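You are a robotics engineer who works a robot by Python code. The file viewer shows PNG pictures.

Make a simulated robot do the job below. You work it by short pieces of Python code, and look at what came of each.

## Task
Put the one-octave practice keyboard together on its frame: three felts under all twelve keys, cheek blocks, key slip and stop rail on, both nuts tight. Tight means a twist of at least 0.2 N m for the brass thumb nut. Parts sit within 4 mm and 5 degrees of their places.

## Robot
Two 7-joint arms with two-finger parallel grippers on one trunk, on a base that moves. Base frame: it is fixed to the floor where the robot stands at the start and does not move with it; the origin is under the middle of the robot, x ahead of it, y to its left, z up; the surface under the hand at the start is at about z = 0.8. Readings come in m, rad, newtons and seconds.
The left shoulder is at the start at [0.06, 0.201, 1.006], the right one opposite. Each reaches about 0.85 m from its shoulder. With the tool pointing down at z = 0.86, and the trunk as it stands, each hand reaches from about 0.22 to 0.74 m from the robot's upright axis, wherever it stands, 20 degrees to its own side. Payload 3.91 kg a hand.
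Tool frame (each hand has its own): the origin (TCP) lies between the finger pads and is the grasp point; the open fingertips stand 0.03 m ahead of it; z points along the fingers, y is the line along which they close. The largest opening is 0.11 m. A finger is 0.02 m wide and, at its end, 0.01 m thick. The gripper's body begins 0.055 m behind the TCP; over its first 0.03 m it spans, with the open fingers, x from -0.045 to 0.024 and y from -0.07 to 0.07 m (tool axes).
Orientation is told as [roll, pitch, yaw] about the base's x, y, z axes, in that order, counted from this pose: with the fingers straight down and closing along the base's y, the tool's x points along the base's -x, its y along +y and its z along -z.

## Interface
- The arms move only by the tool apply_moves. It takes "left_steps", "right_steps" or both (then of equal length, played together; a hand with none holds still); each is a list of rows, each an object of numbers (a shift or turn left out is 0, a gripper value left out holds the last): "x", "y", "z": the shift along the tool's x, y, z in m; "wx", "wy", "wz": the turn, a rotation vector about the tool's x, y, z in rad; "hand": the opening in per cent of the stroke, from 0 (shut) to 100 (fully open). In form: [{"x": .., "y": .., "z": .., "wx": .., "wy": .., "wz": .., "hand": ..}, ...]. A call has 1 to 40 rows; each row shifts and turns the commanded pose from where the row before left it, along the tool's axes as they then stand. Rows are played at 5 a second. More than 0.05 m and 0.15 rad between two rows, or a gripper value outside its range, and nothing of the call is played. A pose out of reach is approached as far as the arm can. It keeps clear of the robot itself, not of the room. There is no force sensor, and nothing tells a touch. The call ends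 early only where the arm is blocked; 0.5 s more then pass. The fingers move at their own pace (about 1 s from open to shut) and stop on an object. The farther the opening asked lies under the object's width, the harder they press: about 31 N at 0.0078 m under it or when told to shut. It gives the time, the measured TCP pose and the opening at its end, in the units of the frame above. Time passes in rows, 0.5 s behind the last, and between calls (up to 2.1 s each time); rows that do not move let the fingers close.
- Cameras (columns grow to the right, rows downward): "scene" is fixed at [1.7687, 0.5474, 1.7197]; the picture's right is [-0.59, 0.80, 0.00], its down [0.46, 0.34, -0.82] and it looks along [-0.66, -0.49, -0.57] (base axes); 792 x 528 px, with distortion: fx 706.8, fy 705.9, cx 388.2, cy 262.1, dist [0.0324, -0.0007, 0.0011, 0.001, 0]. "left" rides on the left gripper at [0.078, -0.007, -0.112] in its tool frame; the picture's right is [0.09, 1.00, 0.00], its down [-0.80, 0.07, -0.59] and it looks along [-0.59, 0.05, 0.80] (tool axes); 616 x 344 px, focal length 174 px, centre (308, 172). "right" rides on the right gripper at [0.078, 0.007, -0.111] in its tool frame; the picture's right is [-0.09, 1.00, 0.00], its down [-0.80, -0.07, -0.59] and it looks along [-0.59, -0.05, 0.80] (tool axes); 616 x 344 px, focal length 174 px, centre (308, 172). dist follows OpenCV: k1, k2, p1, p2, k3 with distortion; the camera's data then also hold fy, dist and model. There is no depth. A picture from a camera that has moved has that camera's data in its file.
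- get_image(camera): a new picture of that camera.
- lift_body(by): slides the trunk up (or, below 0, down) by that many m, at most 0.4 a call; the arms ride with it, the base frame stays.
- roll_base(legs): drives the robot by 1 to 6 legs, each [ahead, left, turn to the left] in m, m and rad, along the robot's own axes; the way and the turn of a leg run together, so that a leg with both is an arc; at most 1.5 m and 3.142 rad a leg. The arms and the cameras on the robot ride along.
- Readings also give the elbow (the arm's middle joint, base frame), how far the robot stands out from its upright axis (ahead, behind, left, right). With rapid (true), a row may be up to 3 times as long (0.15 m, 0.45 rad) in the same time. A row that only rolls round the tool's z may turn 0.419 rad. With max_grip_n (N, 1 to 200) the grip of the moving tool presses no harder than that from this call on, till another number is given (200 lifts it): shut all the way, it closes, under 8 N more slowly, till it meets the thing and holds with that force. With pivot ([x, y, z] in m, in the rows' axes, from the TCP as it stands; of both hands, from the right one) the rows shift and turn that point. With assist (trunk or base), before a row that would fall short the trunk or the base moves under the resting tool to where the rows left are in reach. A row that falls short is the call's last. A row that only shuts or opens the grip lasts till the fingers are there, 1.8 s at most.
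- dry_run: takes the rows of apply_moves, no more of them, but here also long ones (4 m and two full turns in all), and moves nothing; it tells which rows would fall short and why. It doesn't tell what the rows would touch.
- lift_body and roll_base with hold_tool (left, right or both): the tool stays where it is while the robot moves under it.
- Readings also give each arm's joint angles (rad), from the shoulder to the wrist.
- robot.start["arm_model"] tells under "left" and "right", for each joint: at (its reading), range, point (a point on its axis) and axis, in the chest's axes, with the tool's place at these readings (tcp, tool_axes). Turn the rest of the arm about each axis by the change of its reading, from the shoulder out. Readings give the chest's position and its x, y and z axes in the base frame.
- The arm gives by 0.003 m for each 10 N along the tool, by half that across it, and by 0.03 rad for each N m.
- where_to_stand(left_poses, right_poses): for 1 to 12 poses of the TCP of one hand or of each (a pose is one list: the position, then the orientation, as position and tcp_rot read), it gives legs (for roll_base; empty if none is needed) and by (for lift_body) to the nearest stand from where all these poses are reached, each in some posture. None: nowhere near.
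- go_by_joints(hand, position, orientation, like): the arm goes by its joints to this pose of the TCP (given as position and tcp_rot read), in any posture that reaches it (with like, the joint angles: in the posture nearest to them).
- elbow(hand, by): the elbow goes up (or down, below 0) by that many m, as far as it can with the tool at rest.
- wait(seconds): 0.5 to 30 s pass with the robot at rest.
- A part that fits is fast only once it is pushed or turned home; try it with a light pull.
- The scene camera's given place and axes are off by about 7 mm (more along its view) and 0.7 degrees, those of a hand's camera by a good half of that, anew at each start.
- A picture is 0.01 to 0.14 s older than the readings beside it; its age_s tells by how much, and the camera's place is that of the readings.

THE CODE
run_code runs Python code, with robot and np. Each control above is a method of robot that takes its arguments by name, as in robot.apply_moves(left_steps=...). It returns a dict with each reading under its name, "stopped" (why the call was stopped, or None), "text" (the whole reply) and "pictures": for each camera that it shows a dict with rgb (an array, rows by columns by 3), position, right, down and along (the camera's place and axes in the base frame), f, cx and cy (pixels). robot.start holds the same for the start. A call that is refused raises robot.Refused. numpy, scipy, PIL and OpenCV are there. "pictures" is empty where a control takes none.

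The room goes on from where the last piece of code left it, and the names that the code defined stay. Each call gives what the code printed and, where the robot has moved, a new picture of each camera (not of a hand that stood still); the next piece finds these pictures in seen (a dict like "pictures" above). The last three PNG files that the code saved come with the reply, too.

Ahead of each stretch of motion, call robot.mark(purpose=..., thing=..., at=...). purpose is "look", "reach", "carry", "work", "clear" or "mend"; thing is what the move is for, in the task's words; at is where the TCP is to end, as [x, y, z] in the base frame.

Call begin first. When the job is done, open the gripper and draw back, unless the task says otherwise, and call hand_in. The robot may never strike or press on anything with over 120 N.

Request:
begin()

```text
The code runs in /workdir/runs/start0.
t: 0.0
left_position: [0.4464, 0.0106, 1.0903]
left_tcp_rot: [0.0, 0.0, 0.0]
left_grip_width: 0.1097
left_joint angles: [-0.6, 0.538, 0.042, 1.304, -0.302, 1.518, 0.688]
left_elbow: [0.2029, 0.2073, 1.3116]
right_position: [0.3927, -0.3507, 1.0566]
right_tcp_rot: [0.001, 0.0, 0.0]
right_grip_width: 0.11
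right_joint angles: [0.049, 0.08, -0.113, 1.635, -0.342, 1.379, -0.105]
right_elbow: [0.088, -0.3186, 1.3221]
trunk travel left (down, up): [-0.45, 0.14]
robot x, y, heading: [0.0003, 0.0022, -0.003]
stands out: [0.498, 0.287, 0.297, 0.421]
chest position: [0.0022, -0.0006, 1.0046]
chest axes: [[1.0, 0.0, -0.0016], [0.0, 1.0, 0.0008], [0.0016, -0.0008, 1.0]]
at 0 s; pictures: scene, right, left
```

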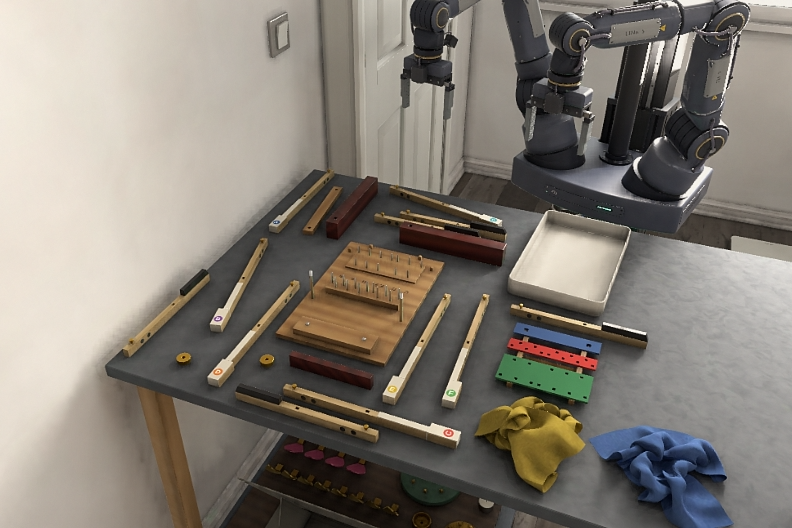

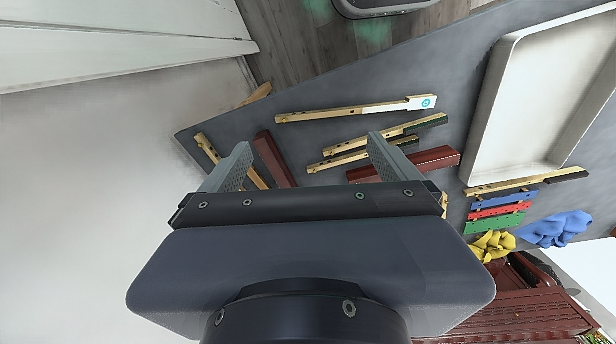

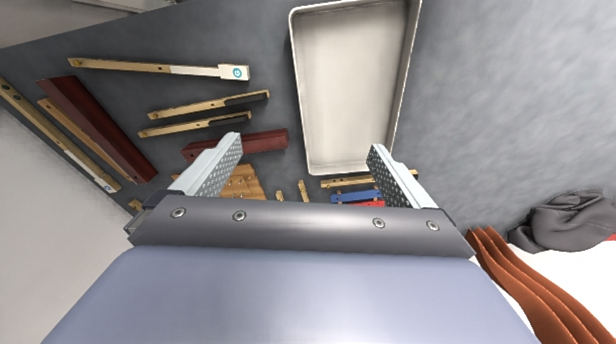

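```python
import numpy as np, cv2, os
from PIL import Image
print(os.getcwd())
st=robot.start
print(st.keys())
for k,v in st['pictures'].items():
    print(k,{a:(b if a!='rgb' else b.shape) for a,b in v.items()})
print(st['arm_model'])
def crop(img,x0,y0,x1,y1,s,name):
    im=Image.fromarray(img[y0:y1,x0:x1]).resize(((x1-x0)*s,(y1-y0)*s),Image.LANCZOS)
    im.save(name)
sc=st['pictures']['scene']['rgb']
crop(sc,260,220,470,400,6,'a.png')
crop(sc,100,160,400,400,4,'b.png')
crop(sc,360,170,670,460,4,'c.png')
```

```text
/workdir/runs/start0
dict_keys(['stopped', 'text', 't', 'left_position', 'left_tcp_rot', 'left_grip_width', 'left_joint angles', 'left_elbow', 'right_position', 'right_tcp_rot', 'right_grip_width', 'right_joint angles', 'right_elbow', 'trunk travel left (down, up)', 'robot x, y, heading', 'stands out', 'chest position', 'chest axes', 'pictures', 'arm_model'])
scene {'position': array([1.7687, 0.5474, 1.7197]), 'right': array([-0.5947,  0.8039,  0.    ]), 'down': array([ 0.4568,  0.3379, -0.8229]), 'along': array([-0.6615, -0.4894, -0.5682]), 'f': 706.8, 'cx': 388.2, 'cy': 262.1, 'fy': 705.9, 'dist': array([ 0.0324, -0.0007,  0.0011,  0.001 ,  0.    ]), 'model': 'radial', 'age_s': 0.131, 'rgb': (528, 792, 3)}
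right {'position': array([ 0.3157, -0.3447,  1.1695]), 'right': array([ 8.760e-02,  9.961e-01, -7.000e-04]), 'down': array([ 0.8021, -0.0701,  0.5931]), 'along': array([ 0.5908, -0.0525, -0.8052]), 'f': 173.6, 'cx': 308.0, 'cy': 172.0, 'age_s': 0.115, 'rgb': (344, 616, 3)}
left {'position': array([0.3668, 0.0042, 1.2022]), 'right': array([-0.0869,  0.9962,  0.    ]), 'down': array([0.8014, 0.07  , 0.5941]), 'along': array([ 0.5919,  0.0516, -0.8043]), 'f': 173.6, 'cx': 308.0, 'cy': 172.0, 'age_s': 0.11, 'rgb': (344, 616, 3)}
{'left': {'at': [-0.5997, 0.53739, 0.04224, 1.30341, -0.30142, 1.51791, 0.68714], 'range': [[-2.25147, 2.25147], [-1.46608, 2.05949], [-2.56563, 2.56563], [0.03491, 2.6529], [-2.86234, 2.86234], [-2.00713, 2.00713], [-3.00197, 3.00197]], 'point': [[0.0587, 0.1469, -0.151], [0.0584, 0.2022, 0.0002], [0.1011, 0.2046, 0.0921], [0.2008, 0.2102, 0.3066], [0.2779, 0.147, 0.3016], [0.4417, 0.0126, 0.2909], [0.4418, 0.0125, 0.2208]], 'axis': [[-0.0015, 0.3436, 0.9391], [0.5648, 0.7753, -0.2828], [-0.4212, -0.0239, -0.9067], [0.5943, 0.7479, -0.2958], [-0.7721, 0.6335, 0.0506], [0.6343, 0.7731, 0.0009], [-0.0023, 0.0008, 1.0]], 'slides': [False, False, False, False, False, False, False], 'tcp': [0.4422, 0.0124, 0.0858], 'tool_axes': [[-1.0, 0.0001, -0.0023], [0.0001, 1.0, -0.0008], [0.0023, -0.0008, -1.0]]}, 'right': {'at': [0.04922, 0.08029, -0.11292, 1.63468, -0.34243, 1.37933, -0.10402], 'range': [[-2.25147, 2.25147], [-1.46608, 2.05949], [-2.56563, 2.56563], [0.03491, 2.6529], [-2.86234, 2.86234], [-2.00713, 2.00713], [-3.00197, 3.00197]], 'point': [[0.0587, -0.1456, -0.1508], [0.0584, -0.2006, 0.0005], [0.0664, -0.2356, 0.0953], [0.085, -0.3172, 0.3166], [0.1825, -0.3274, 0.2979], [0.3898, -0.349, 0.258], [0.39, -0.3491, 0.188]], 'axis': [[0.0015, 0.3422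, -0.9396], [0.0486, 0.9385, 0.3419], [0.0787, -0.3448, 0.9354], [0.1606, 0.9304, 0.3295], [0.9769, -0.1021, -0.188], [0.1038, 0.9946, -0.0003], [0.0023, -0.0006, -1.0]], 'slides': [False, False, False, False, False, False, False], 'tcp': [0.3903, -0.3491, 0.053], 'tool_axes': [[-1.0, 0.0, -0.0023], [0.0, 1.0, -0.0006], [0.0023, -0.0006, -1.0]]}}
at 0 s; pictures: a.png, b.png, c.png
```

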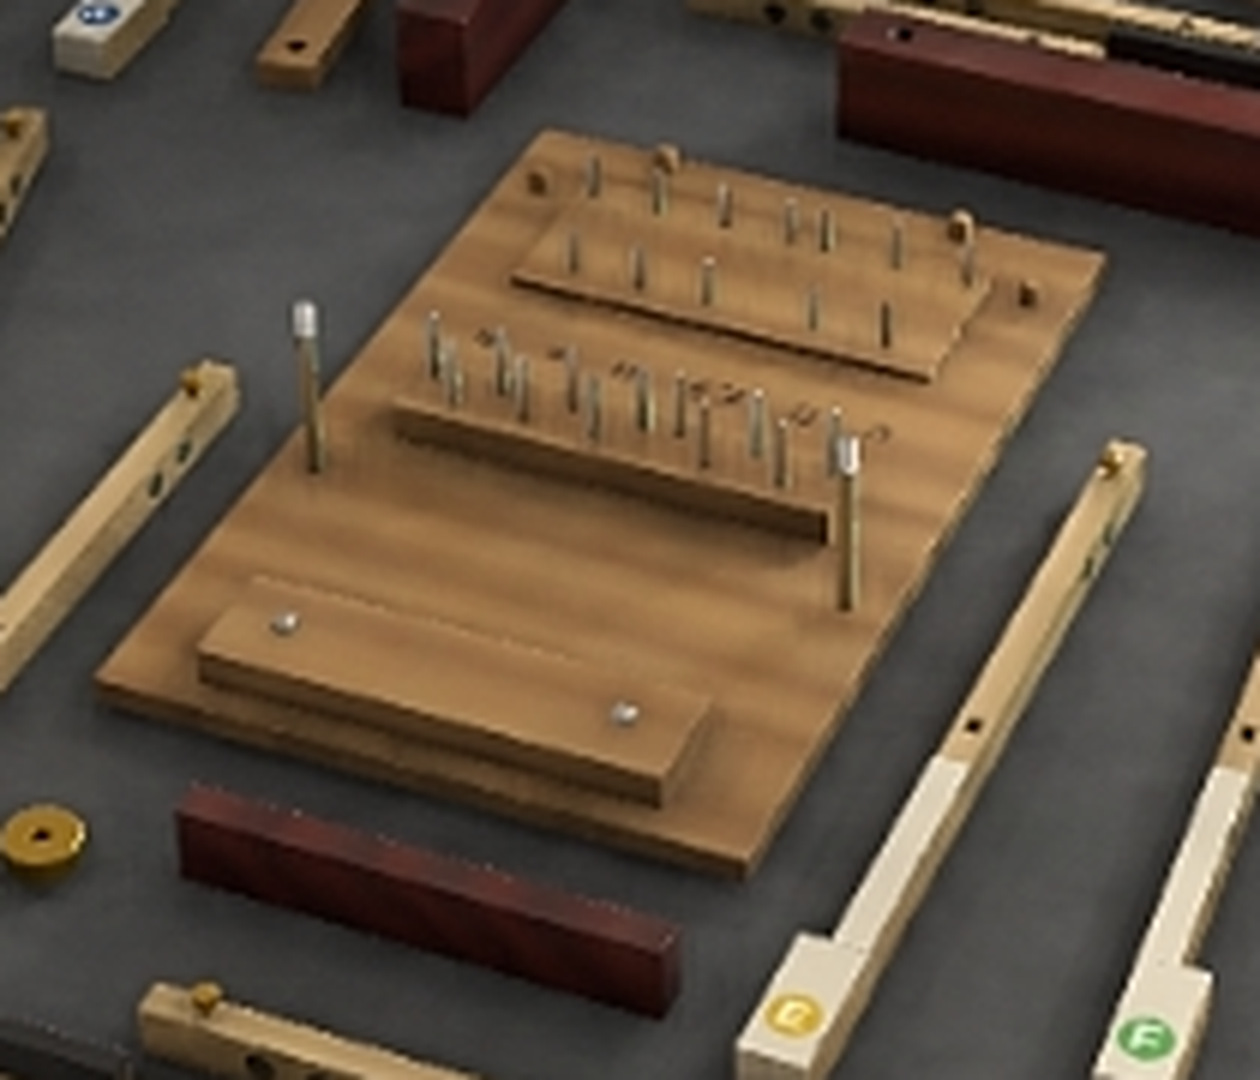

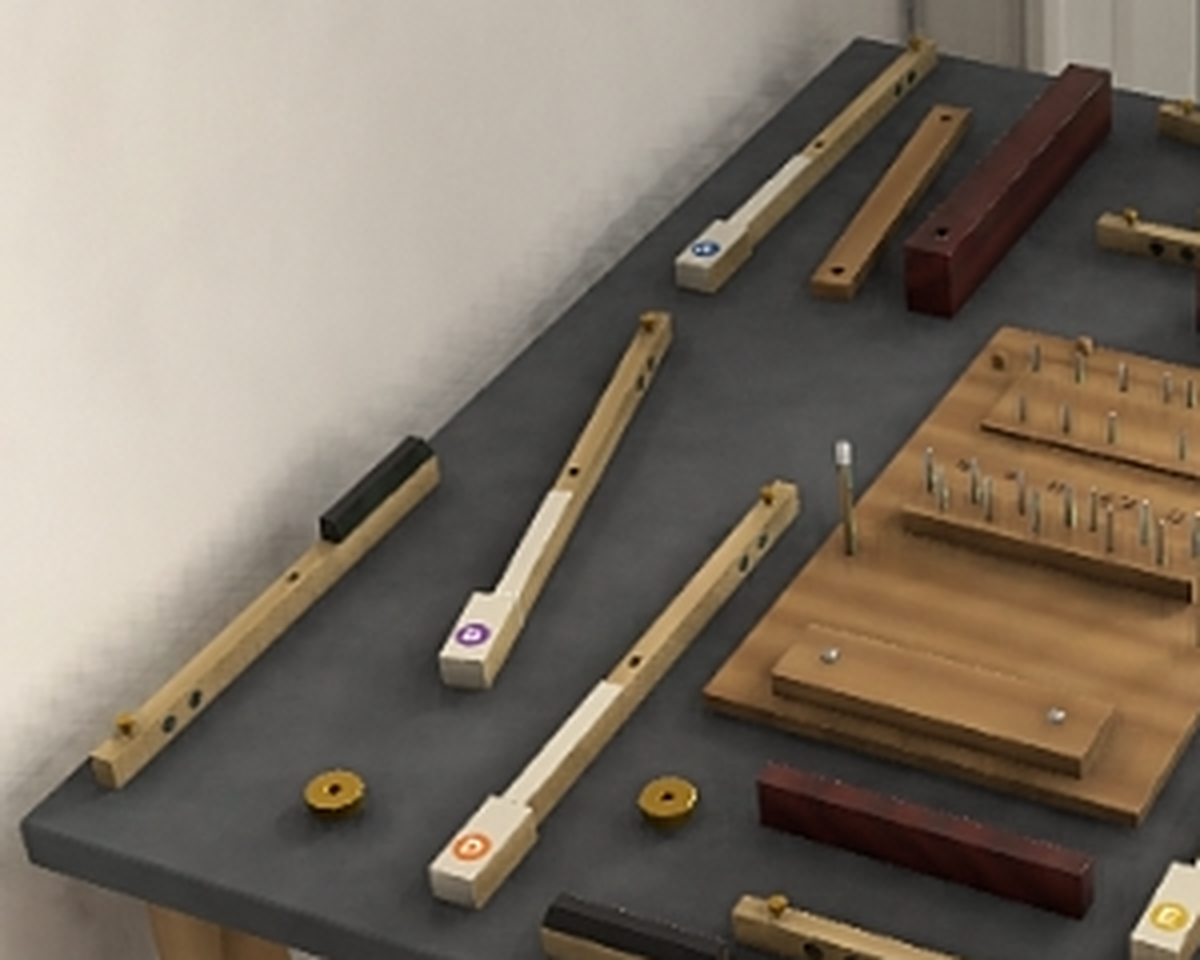

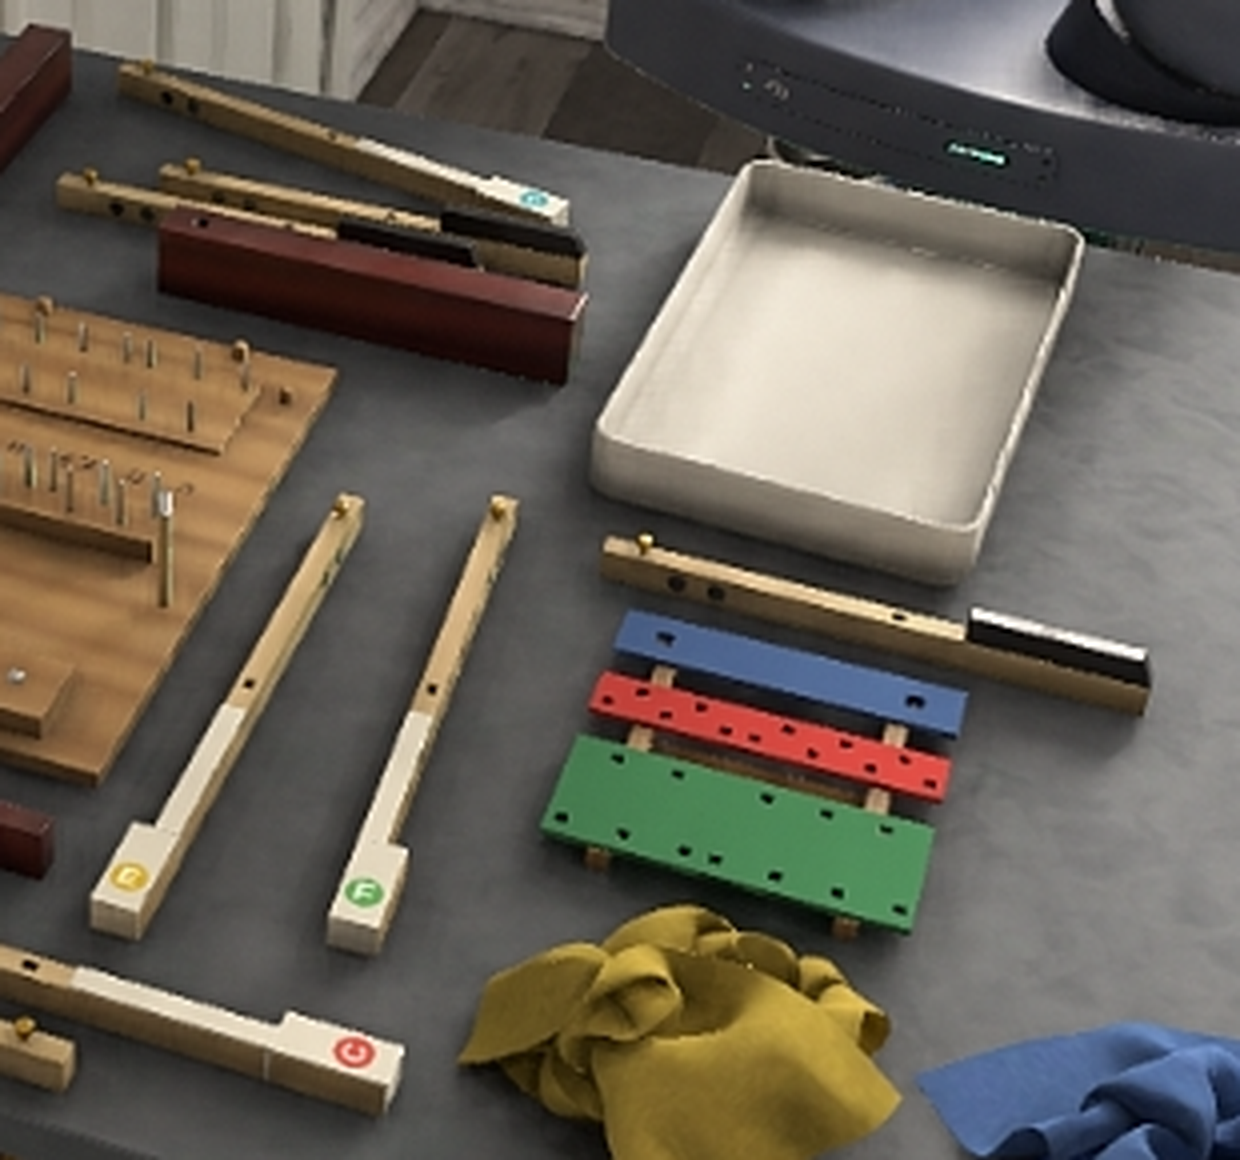

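```python
from scipy.spatial.transform import Rotation as Rot
import pickle, time
def camR(p):
    R=np.array([p['right'],p['down'],p['along']],float)
    u,s,vt=np.linalg.svd(R); return u@vt
def proj(p,X):
    X=np.atleast_2d(np.asarray(X,float)); R=p['R'] if 'R' in p else camR(p)
    c=(X-p['position'])@R.T
    x=c[:,0]/c[:,2]; y=c[:,1]/c[:,2]
    if 'dist' in p and p['dist'] is not None:
        k1,k2,p1,p2,k3=p['dist']; r2=x*x+y*y; g=1+k1*r2+k2*r2*r2+k3*r2**3
        x,y=x*g+2*p1*x*y+p2*(r2+2*x*x), y*g+p1*(r2+2*y*y)+2*p2*x*y
    return np.stack([p['f']*x+p['cx'],p.get('fy',p['f'])*y+p['cy']],1)
def ray(p,uv):
    uv=np.atleast_2d(np.asarray(uv,float)); R=p['R'] if 'R' in p else camR(p)
    xd=(uv[:,0]-p['cx'])/p['f']; yd=(uv[:,1]-p['cy'])/p.get('fy',p['f'])
    x,y=xd.copy(),yd.copy()
    if 'dist' in p and p['dist'] is not None:
        k1,k2,p1,p2,k3=p['dist']
        for _ in range(10):
            r2=x*x+y*y; g=1+k1*r2+k2*r2*r2+k3*r2**3
            x=(xd-2*p1*x*y-p2*(r2+2*x*x))/g; y=(yd-p1*(r2+2*y*y)-2*p2*x*y)/g
    d=np.stack([x,y,np.ones_like(x)],1)@R
    return d/np.linalg.norm(d,axis=1,keepdims=True)
def onz(p,uv,z):
    d=ray(p,uv); t=(z-p['position'][2])/d[:,2]
    return p['position']+d*t[:,None]
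def tri(obs):
    A=np.zeros((3,3)); b=np.zeros(3)
    for p,uv in obs:
        d=ray(p,uv)[0]; M=np.eye(3)-np.outer(d,d); A+=M; b+=M@p['position']
    X=np.linalg.solve(A,b)
    return X,[np.round(proj(p,X)[0]-uv,2) for p,uv in obs]
def ortho(p,x0,x1,y0,y1,z,res,name=None,grid=0.05):
    xs=np.arange(x1,x0,-res); ys=np.arange(y1,y0,-res)
    XX,YY=np.meshgrid(xs,ys,indexing='ij')
    uv=proj(p,np.stack([XX.ravel(),YY.ravel(),np.full(XX.size,z)],1)).reshape(XX.shape+(2,)).astype(np.float32)
    im=cv2.remap(p['rgb'],uv[...,0],uv[...,1],cv2.INTER_CUBIC)
    if grid:
        for x in np.arange(np.ceil(x0/grid)*grid,x1,grid):
            r=int(round((x1-x)/res)); cv2.line(im,(0,r),(12,r),(255,255,0),1); cv2.putText(im,'%.2f'%x,(14,r+4),0,0.4,(255,255,0),1)
            for y in np.arange(np.ceil(y0/grid)*grid,y1,grid):
                c=int(round((y1-y)/res)); cv2.drawMarker(im,(c,r),(0,255,255),cv2.MARKER_CROSS,5,1)
        for y in np.arange(np.ceil(y0/grid)*grid,y1,grid):
            c=int(round((y1-y)/res)); cv2.putText(im,'%.2f'%y,(c-16,12),0,0.4,(255,255,0),1)
    if name: Image.fromarray(im).save(name)
    return im
S0=st['pictures']['scene'];L0=st['pictures']['left'];R0=st['pictures']['right']
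ortho(S0,0.1,1.2,-0.7,0.5,0.8,0.001,'a.png')
crop(R0['rgb'],160,0,616,280,3,'b.png')
crop(L0['rgb'],0,0,450,230,3,'c.png')
r=robot.get_image(camera='scene'); print(r.keys())
print(np.abs(r['pictures']['scene']['rgb'].astype(int)-S0['rgb']).mean(), r.get('t'))
```

```text
dict_keys(['stopped', 'text', 'taken', 'pictures'])
0.8010431014692379 None
at 0 s; pictures: a.png, b.png, c.png
```

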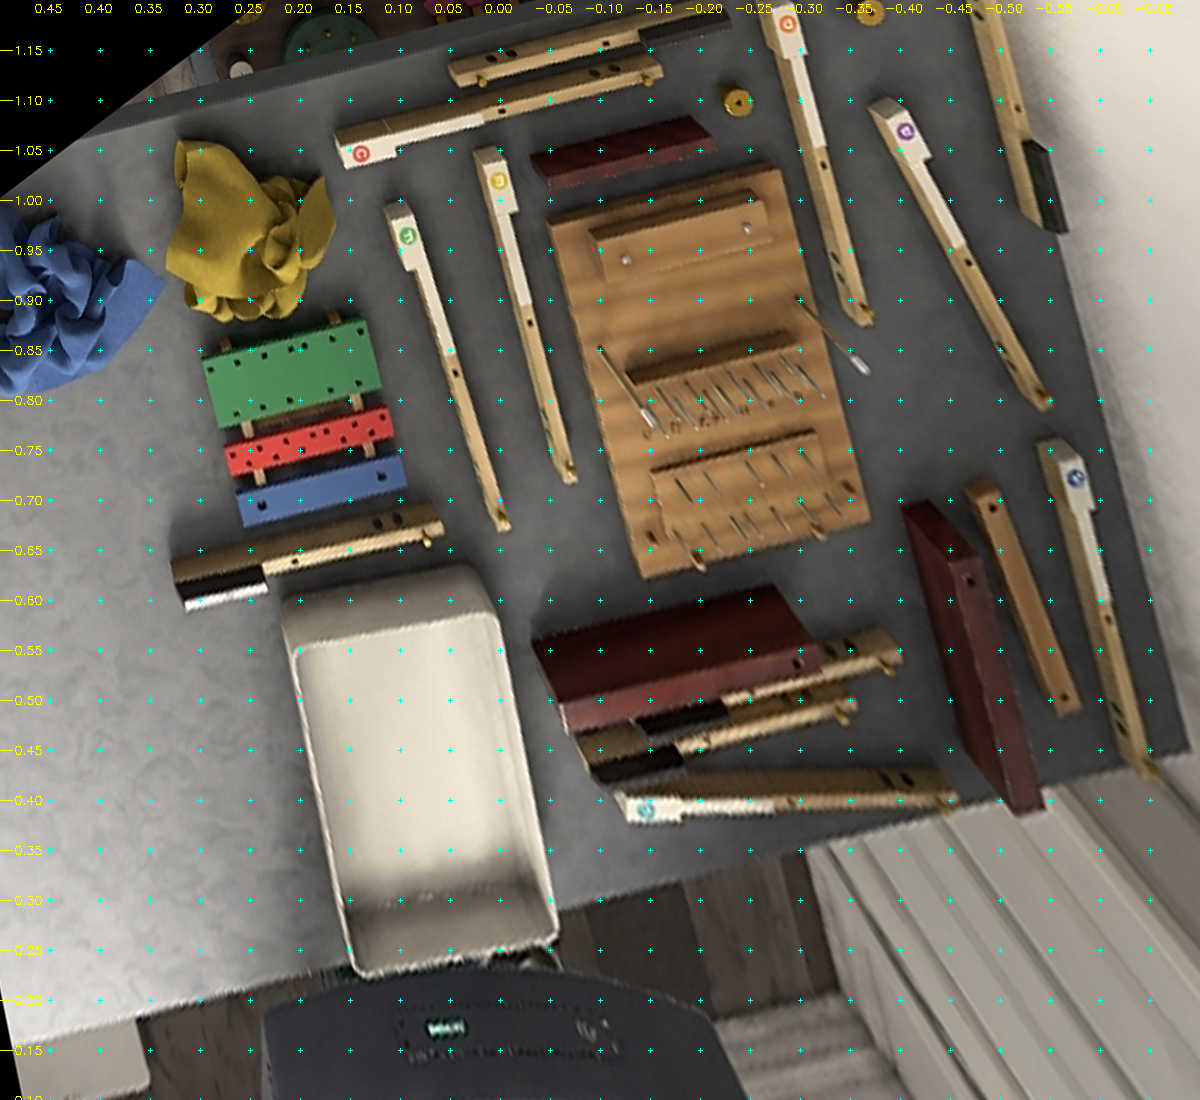

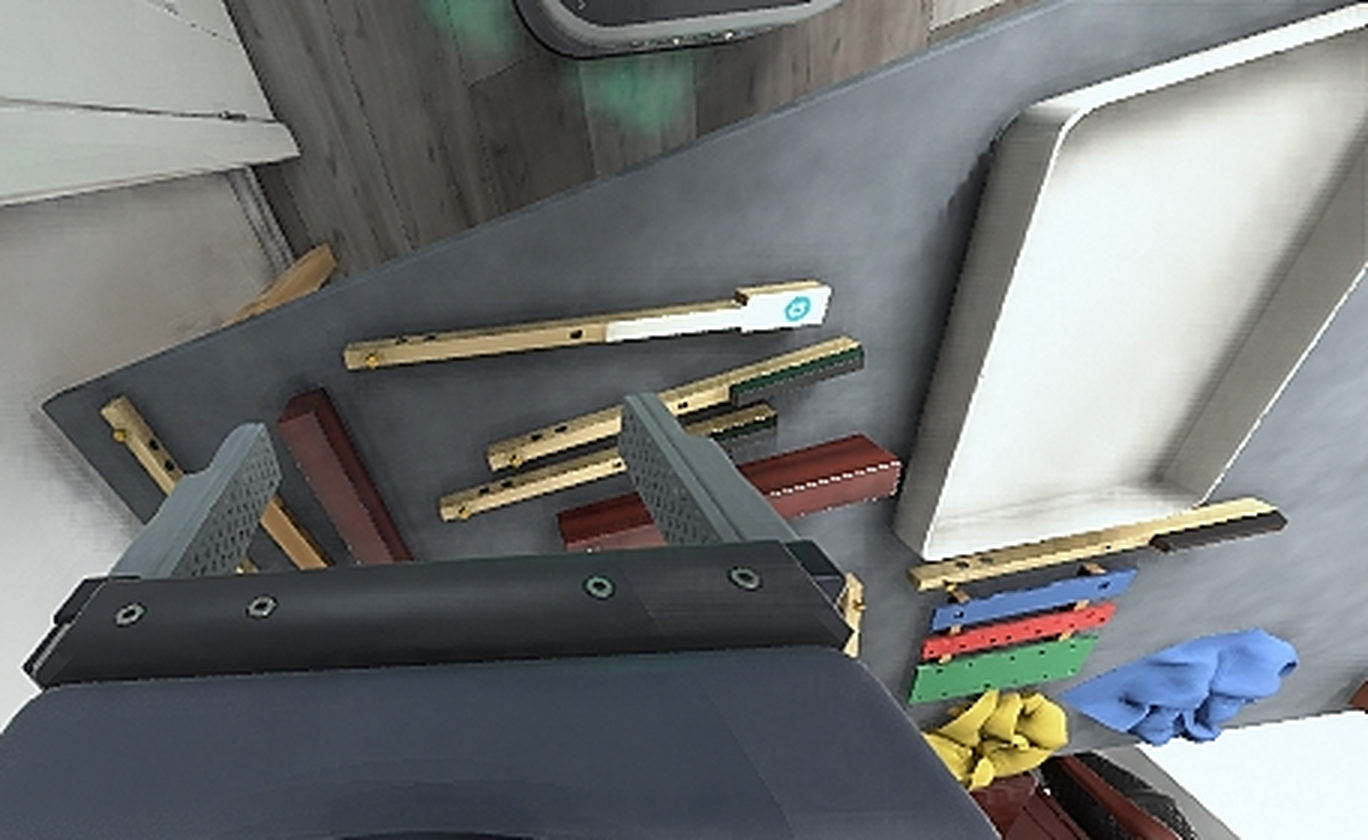

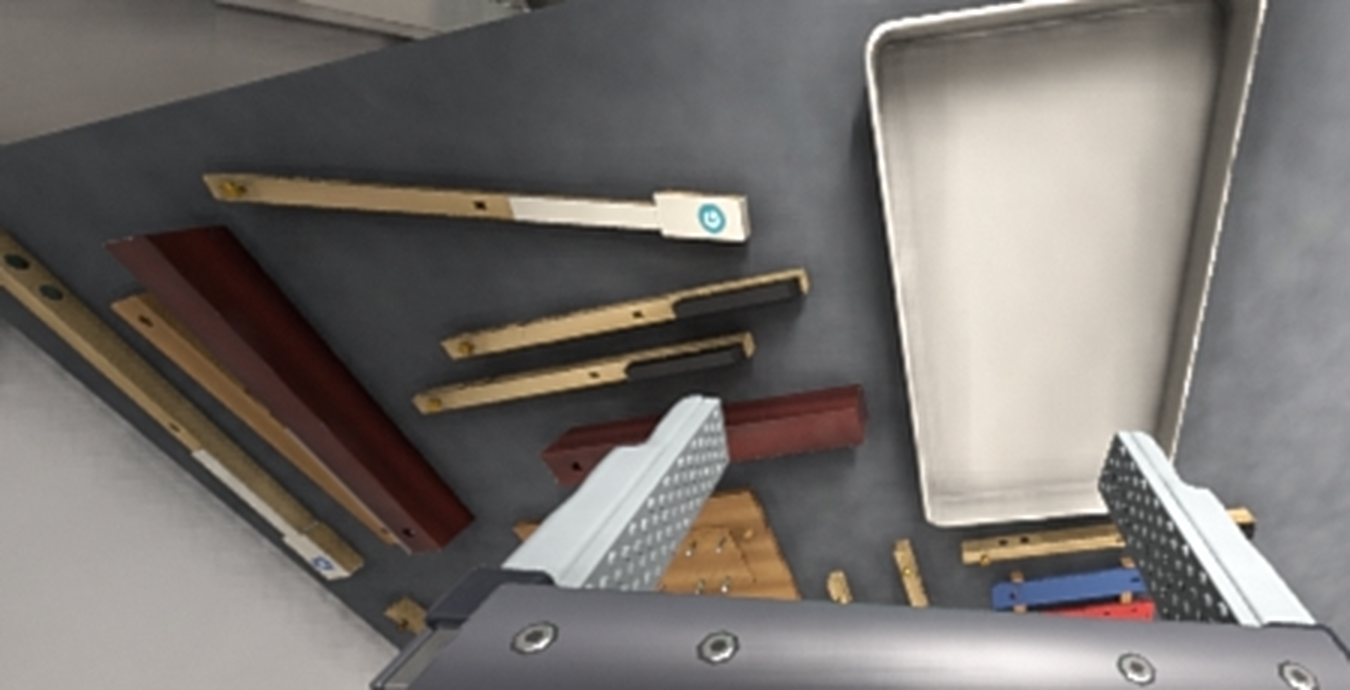

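```python
def c2p(X,Y,x0,y0,s): return np.array([x0+(X+.5)/s-.5,y0+(Y+.5)/s-.5])
print(tri([(S0,c2p(533,200,360,170,4)),(L0,c2p(712,217,0,0,3)),(R0,c2p(797,308,160,0,3))]))
print(tri([(S0,c2p(148,66,360,170,4)),(L0,c2p(230,188,0,0,3)),(R0,c2p(372,360,160,0,3))]))
print(tri([(S0,c2p(705,248,100,160,4)),(L0,c2p(322,564,0,0,3))]))
print(tri([(S0,c2p(665,637,360,170,4)),(L0,c2p(1012,592,0,0,3)),(R0,c2p(956,612,160,0,3))]))
print(tri([(S0,c2p(858,38,100,160,4)),(R0,c2p(42,405,160,0,3))]))
ims=[robot.get_image(camera='scene')['pictures']['scene']['rgb'].astype(float) for i in range(8)]
av=np.mean(ims,0); print(np.std(ims,0).mean())
SA=dict(S0); SA['rgb']=av.round().astype(np.uint8)
crop(SA['rgb'],100,330,480,528,4,'a.png')
crop(SA['rgb'],380,0,792,300,3,'b.png')
```

```text
(array([ 0.42355093, -0.12837663,  0.82158826]), [array([0.29, 0.13]), array([-0.44,  0.96]), array([ 0.24, -0.82])])
(array([ 0.43256168, -0.40882758,  0.82971422]), [array([ 1.45, -0.46]), array([3.37, 1.59]), array([-2.47,  0.5 ])])
(array([ 0.75043512, -0.54519779,  0.82554121]), [array([-0.03, -0.06]), array([ 0.07, -0.02])])
(array([0.739439  , 0.12541061, 0.81303618]), [array([0.17, 0.5 ]), array([-0.58, -0.6 ]), array([0.9 , 0.67])])
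(array([ 0.45776919, -0.67453776,  0.80106044]), [array([1.98, 2.09]), array([-3.48,  1.8 ])])
0.6901401987078997
at 0 s; pictures: a.png, b.png
```

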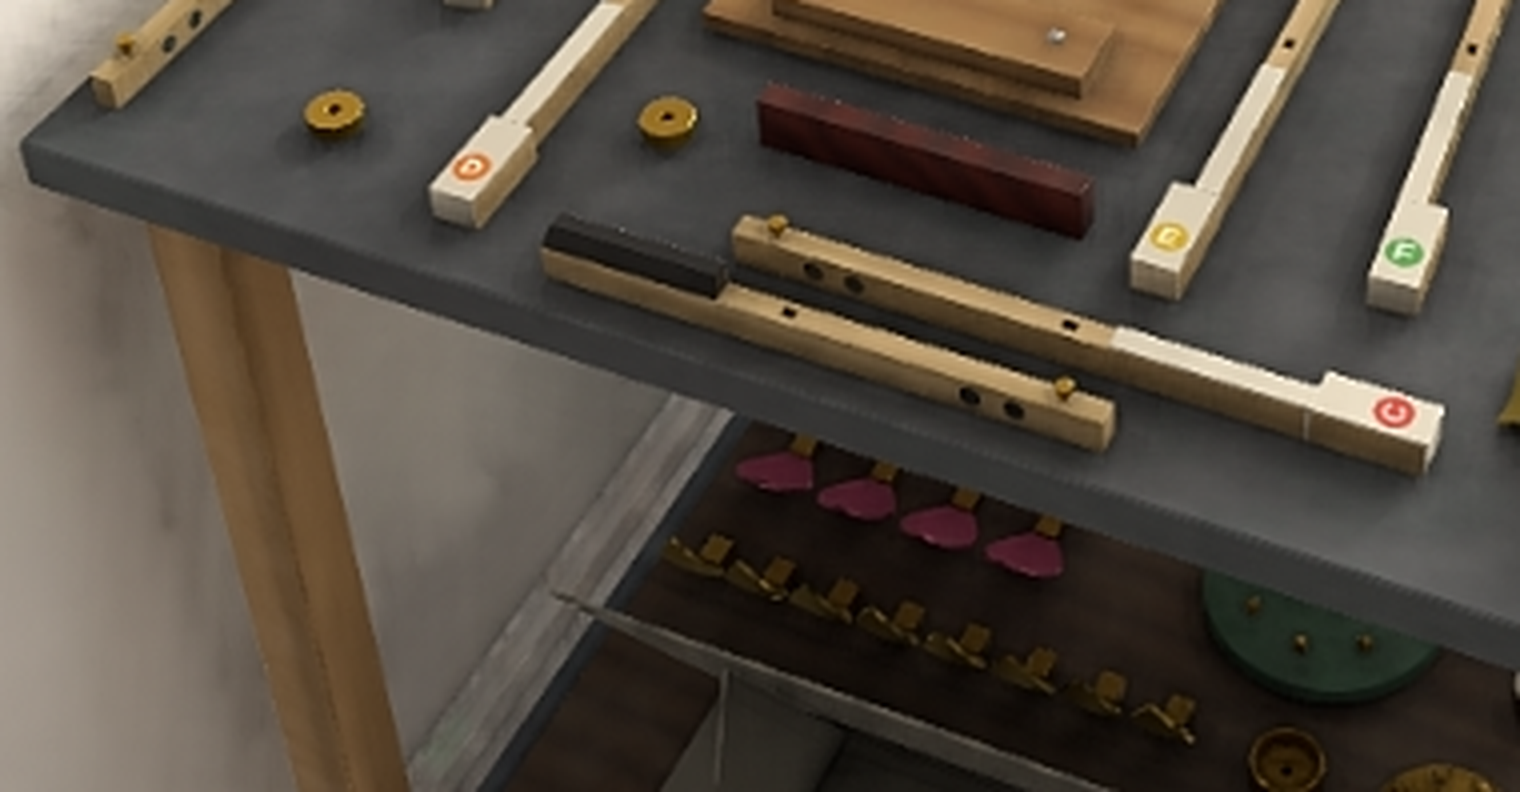

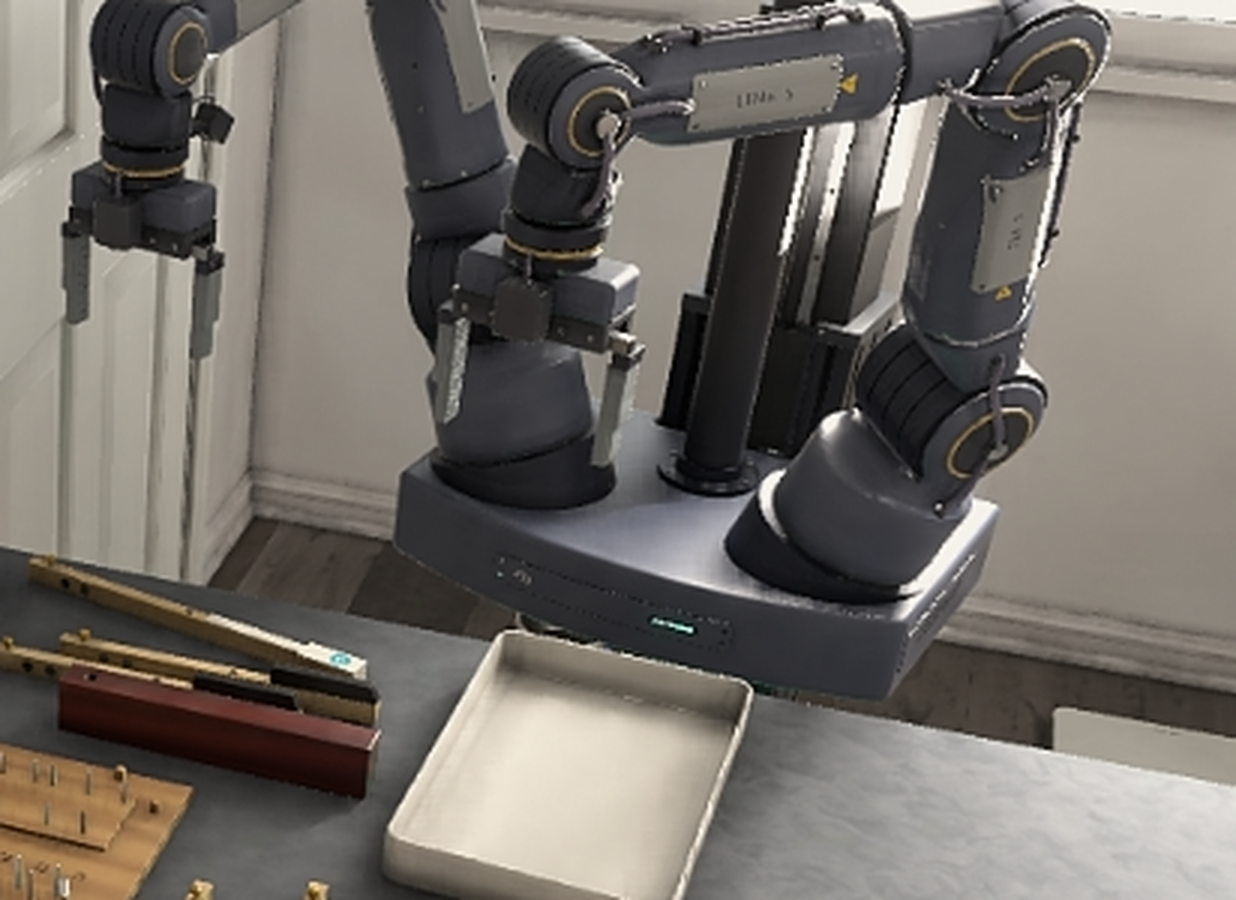

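```python
crop(SA['rgb'],500,0,740,250,5,'a.png')
ortho(SA,-0.5,0.5,-0.5,0.5,0.85,0.001,'b.png')
th=np.radians(13.8)
for nm,P,yaw in [('farblack',[1.16,-0.08,0.84],th+np.pi/2),('nut',[1.19,-0.37,0.84],th),('black5',[1.08,-0.5,0.84],th),('frame',[0.85,-0.2,0.87],th)]:
    for side in ['left','right']:
        try:
            r=robot.where_to_stand(**{side+'_poses':[P+[0,0,yaw]]}); print(nm,side,r['text'])
        except Exception as e: print(nm,side,e)
```

```text
farblack left legs: None
by: None
farblack right legs: [[1.2, 0.6, 0.0], [0.0, 0.0, -1.047]]
by: 0.1
nut left legs: None
by: None
nut right legs: None
by: None
black5 left legs: None
by: None
black5 right legs: None
by: None
frame left legs: [[0.3, -0.15, 0.0], [0.0, 0.0, -0.262]]
by: 0.1
frame right legs: [[0.3, -0.075, 0.0]]
by: 0.1
at 0 s; pictures: scene, a.png, b.png
```

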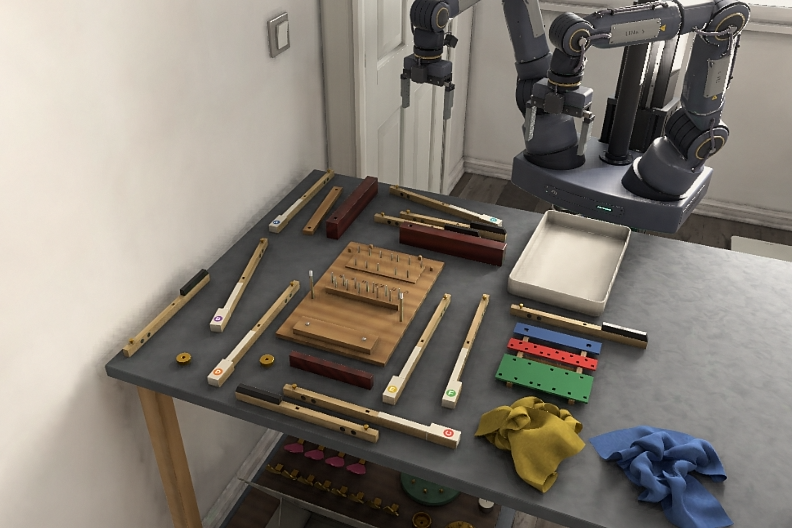

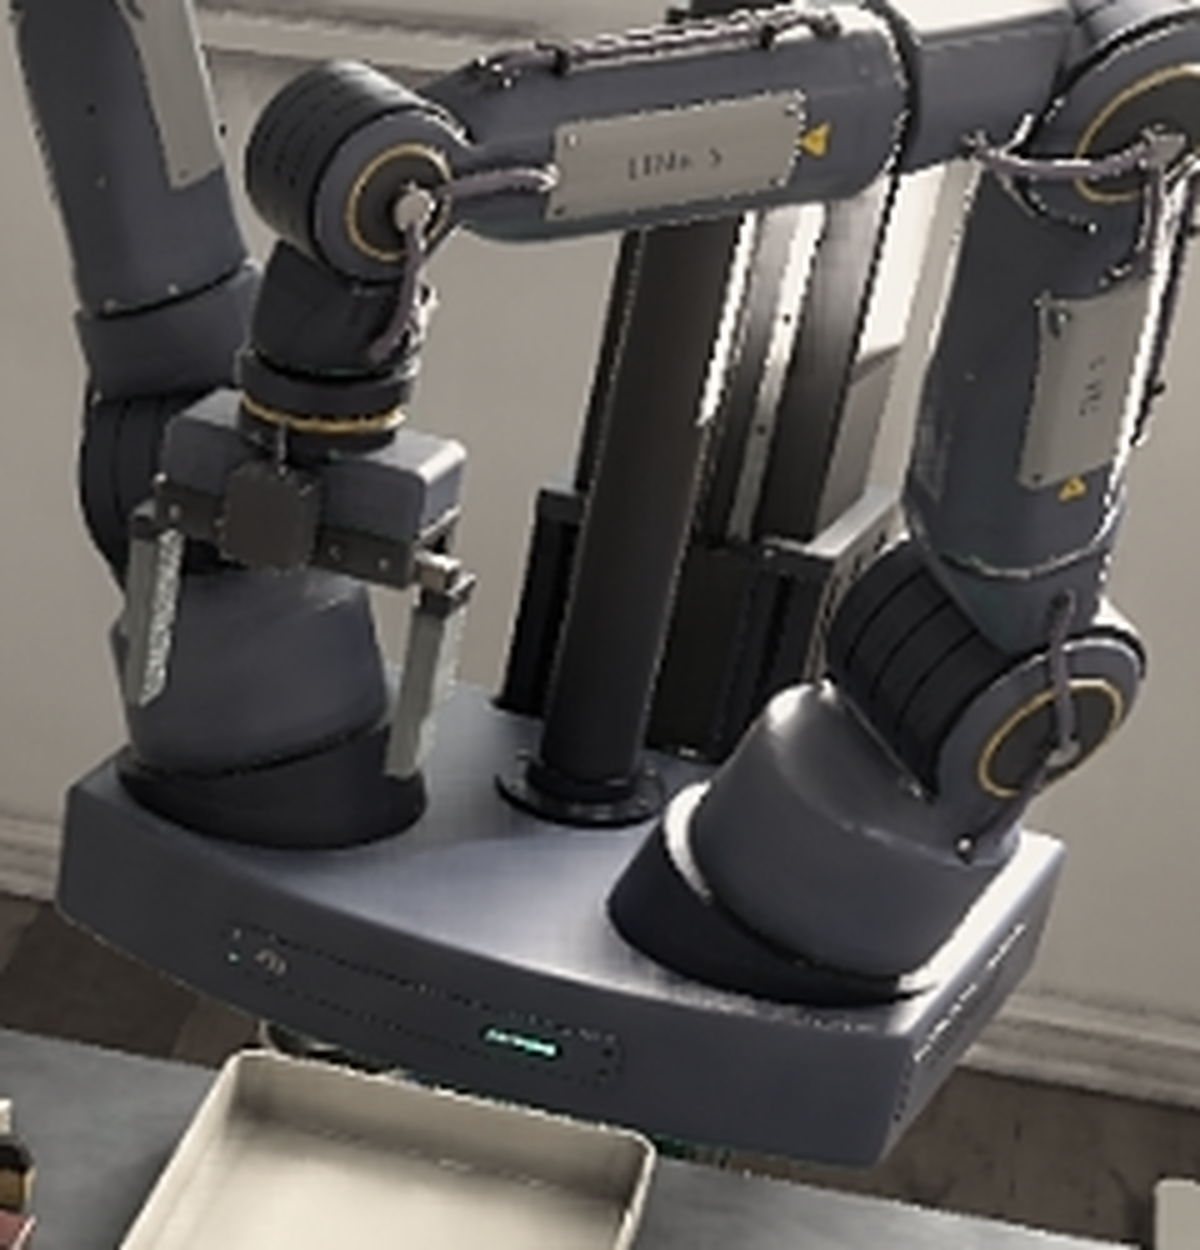

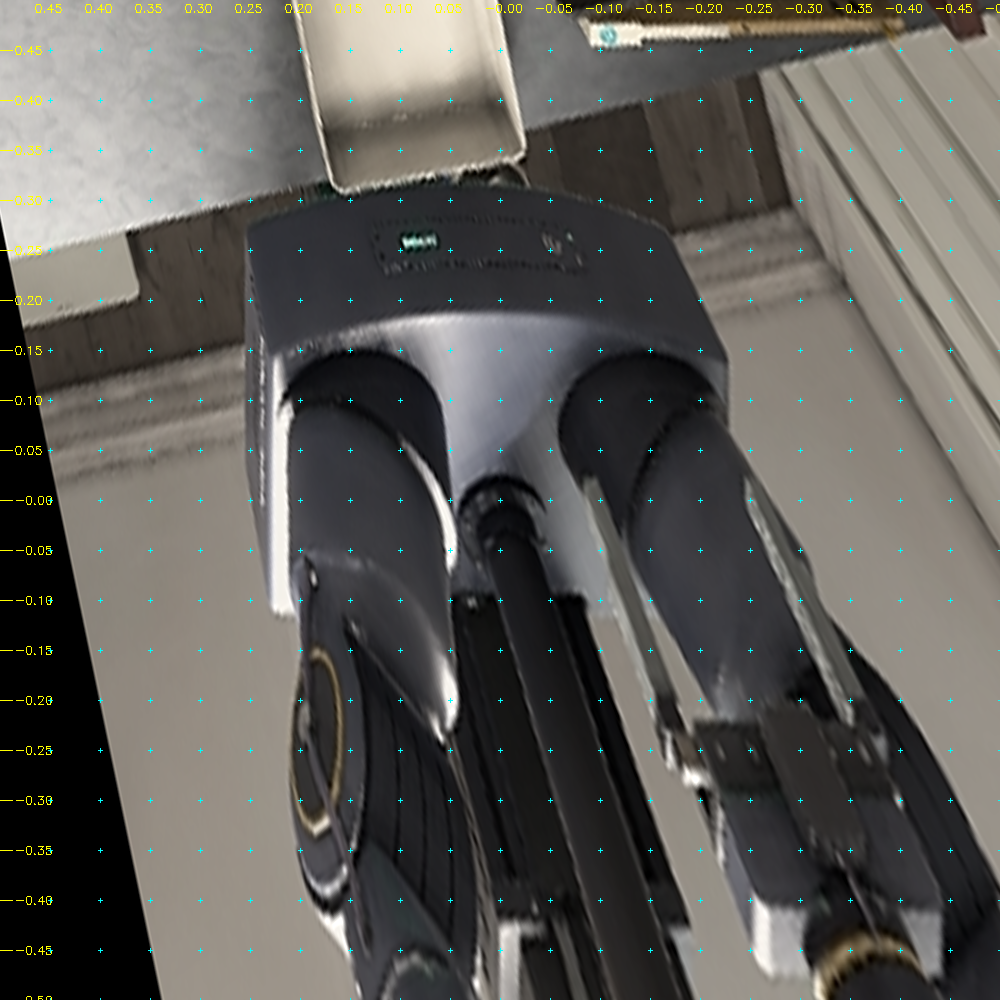

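```python
# table edges
e=onz(SA,[c2p(858,38,100,160,4),c2p(0,546,380,0,3),c2p(1235,785,380,0,3),c2p(22,822,100,160,4),c2p(1519,622,100,330,4)],0.8); print(e)
print(np.degrees(np.arctan2(-(e[2,0]-e[0,0]),e[2,1]-e[0,1])), np.degrees(np.arctan2(e[3,1]-e[0,1],e[3,0]-e[0,0])), np.degrees(np.arctan2(-(e[4,0]-e[3,0]),e[4,1]-e[3,1])))
TH=np.radians(13.8)
def UV(X,th=None):
    th=TH if th is None else th
    X=np.asarray(X,float); c,s=np.cos(th),np.sin(th); Y=X.copy(); Y[...,0]=c*X[...,0]+s*X[...,1]; Y[...,1]=-s*X[...,0]+c*X[...,1]; return Y
def XY(U,th=None):
    return UV(U,-(TH if th is None else th))
def orthoT(p,x0,x1,y0,y1,z,res,name=None,grid=0.05,gain=1,T=None):
    T=T or XY
    xs=np.arange(x1,x0,-res); ys=np.arange(y1,y0,-res)
    XX,YY=np.meshgrid(xs,ys,indexing='ij')
    W=T(np.stack([XX.ravel(),YY.ravel(),np.full(XX.size,z)],1))
    R=p['R'] if 'R' in p else camR(p)
    uv=proj(p,W); uv[((W-p['position'])@R[2])<0.01]=-100
    uv=uv.reshape(XX.shape+(2,)).astype(np.float32)
    im=cv2.remap(p['rgb'],uv[...,0],uv[...,1],cv2.INTER_CUBIC)
    if gain!=1: im=np.clip(im.astype(float)*gain,0,255).astype(np.uint8)
    if grid:
        fmt='%.2f' if grid>=0.01 else '%.3f'
        for x in np.arange(np.ceil(x0/grid)*grid,x1,grid):
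            r=int(round((x1-x)/res)); cv2.putText(im,fmt%x,(2,r+4),0,0.4,(255,255,0),1)
            for y in np.arange(np.ceil(y0/grid)*grid,y1,grid):
                c=int(round((y1-y)/res)); cv2.drawMarker(im,(c,r),(0,255,255),cv2.MARKER_CROSS,5,1)
        for y in np.arange(np.ceil(y0/grid)*grid,y1,grid):
            c=int(round((y1-y)/res)); cv2.putText(im,fmt%y,(c-16,12),0,0.4,(255,255,0),1)
    if name: Image.fromarray(im).save(name)
    return im
print(UV(e))
orthoT(SA,0.25,1.2,-0.85,0.25,0.822,0.0008,'a.png')
orthoT(SA,0.2,1.2,-1.0,0.3,0.0,0.001,'b.png',grid=0.1,gain=2)
orthoT(R0,-0.6,0.7,-1.1,0.4,0.0,0.0015,'c.png',grid=0.1)
```

```text
[[ 0.44992285 -0.68892578  0.8       ]
 [ 0.39935648 -0.49477514  0.8       ]
 [ 0.15099568  0.48779326  0.8       ]
 [ 1.28941821 -0.47039687  0.8       ]
 [ 1.10776112  0.2359105   0.8       ]]
14.253595472123617 14.5908437278244 14.423451128403483
[[ 0.27260366 -0.77636109  0.8       ]
 [ 0.26980834 -0.57575299  0.8       ]
 [ 0.2629921   0.43769524  0.8       ]
 [ 1.13999283 -0.76438791  0.8       ]
 [ 1.13205734 -0.03513732  0.8       ]]
at 0 s; pictures: a.png, b.png, c.png
```

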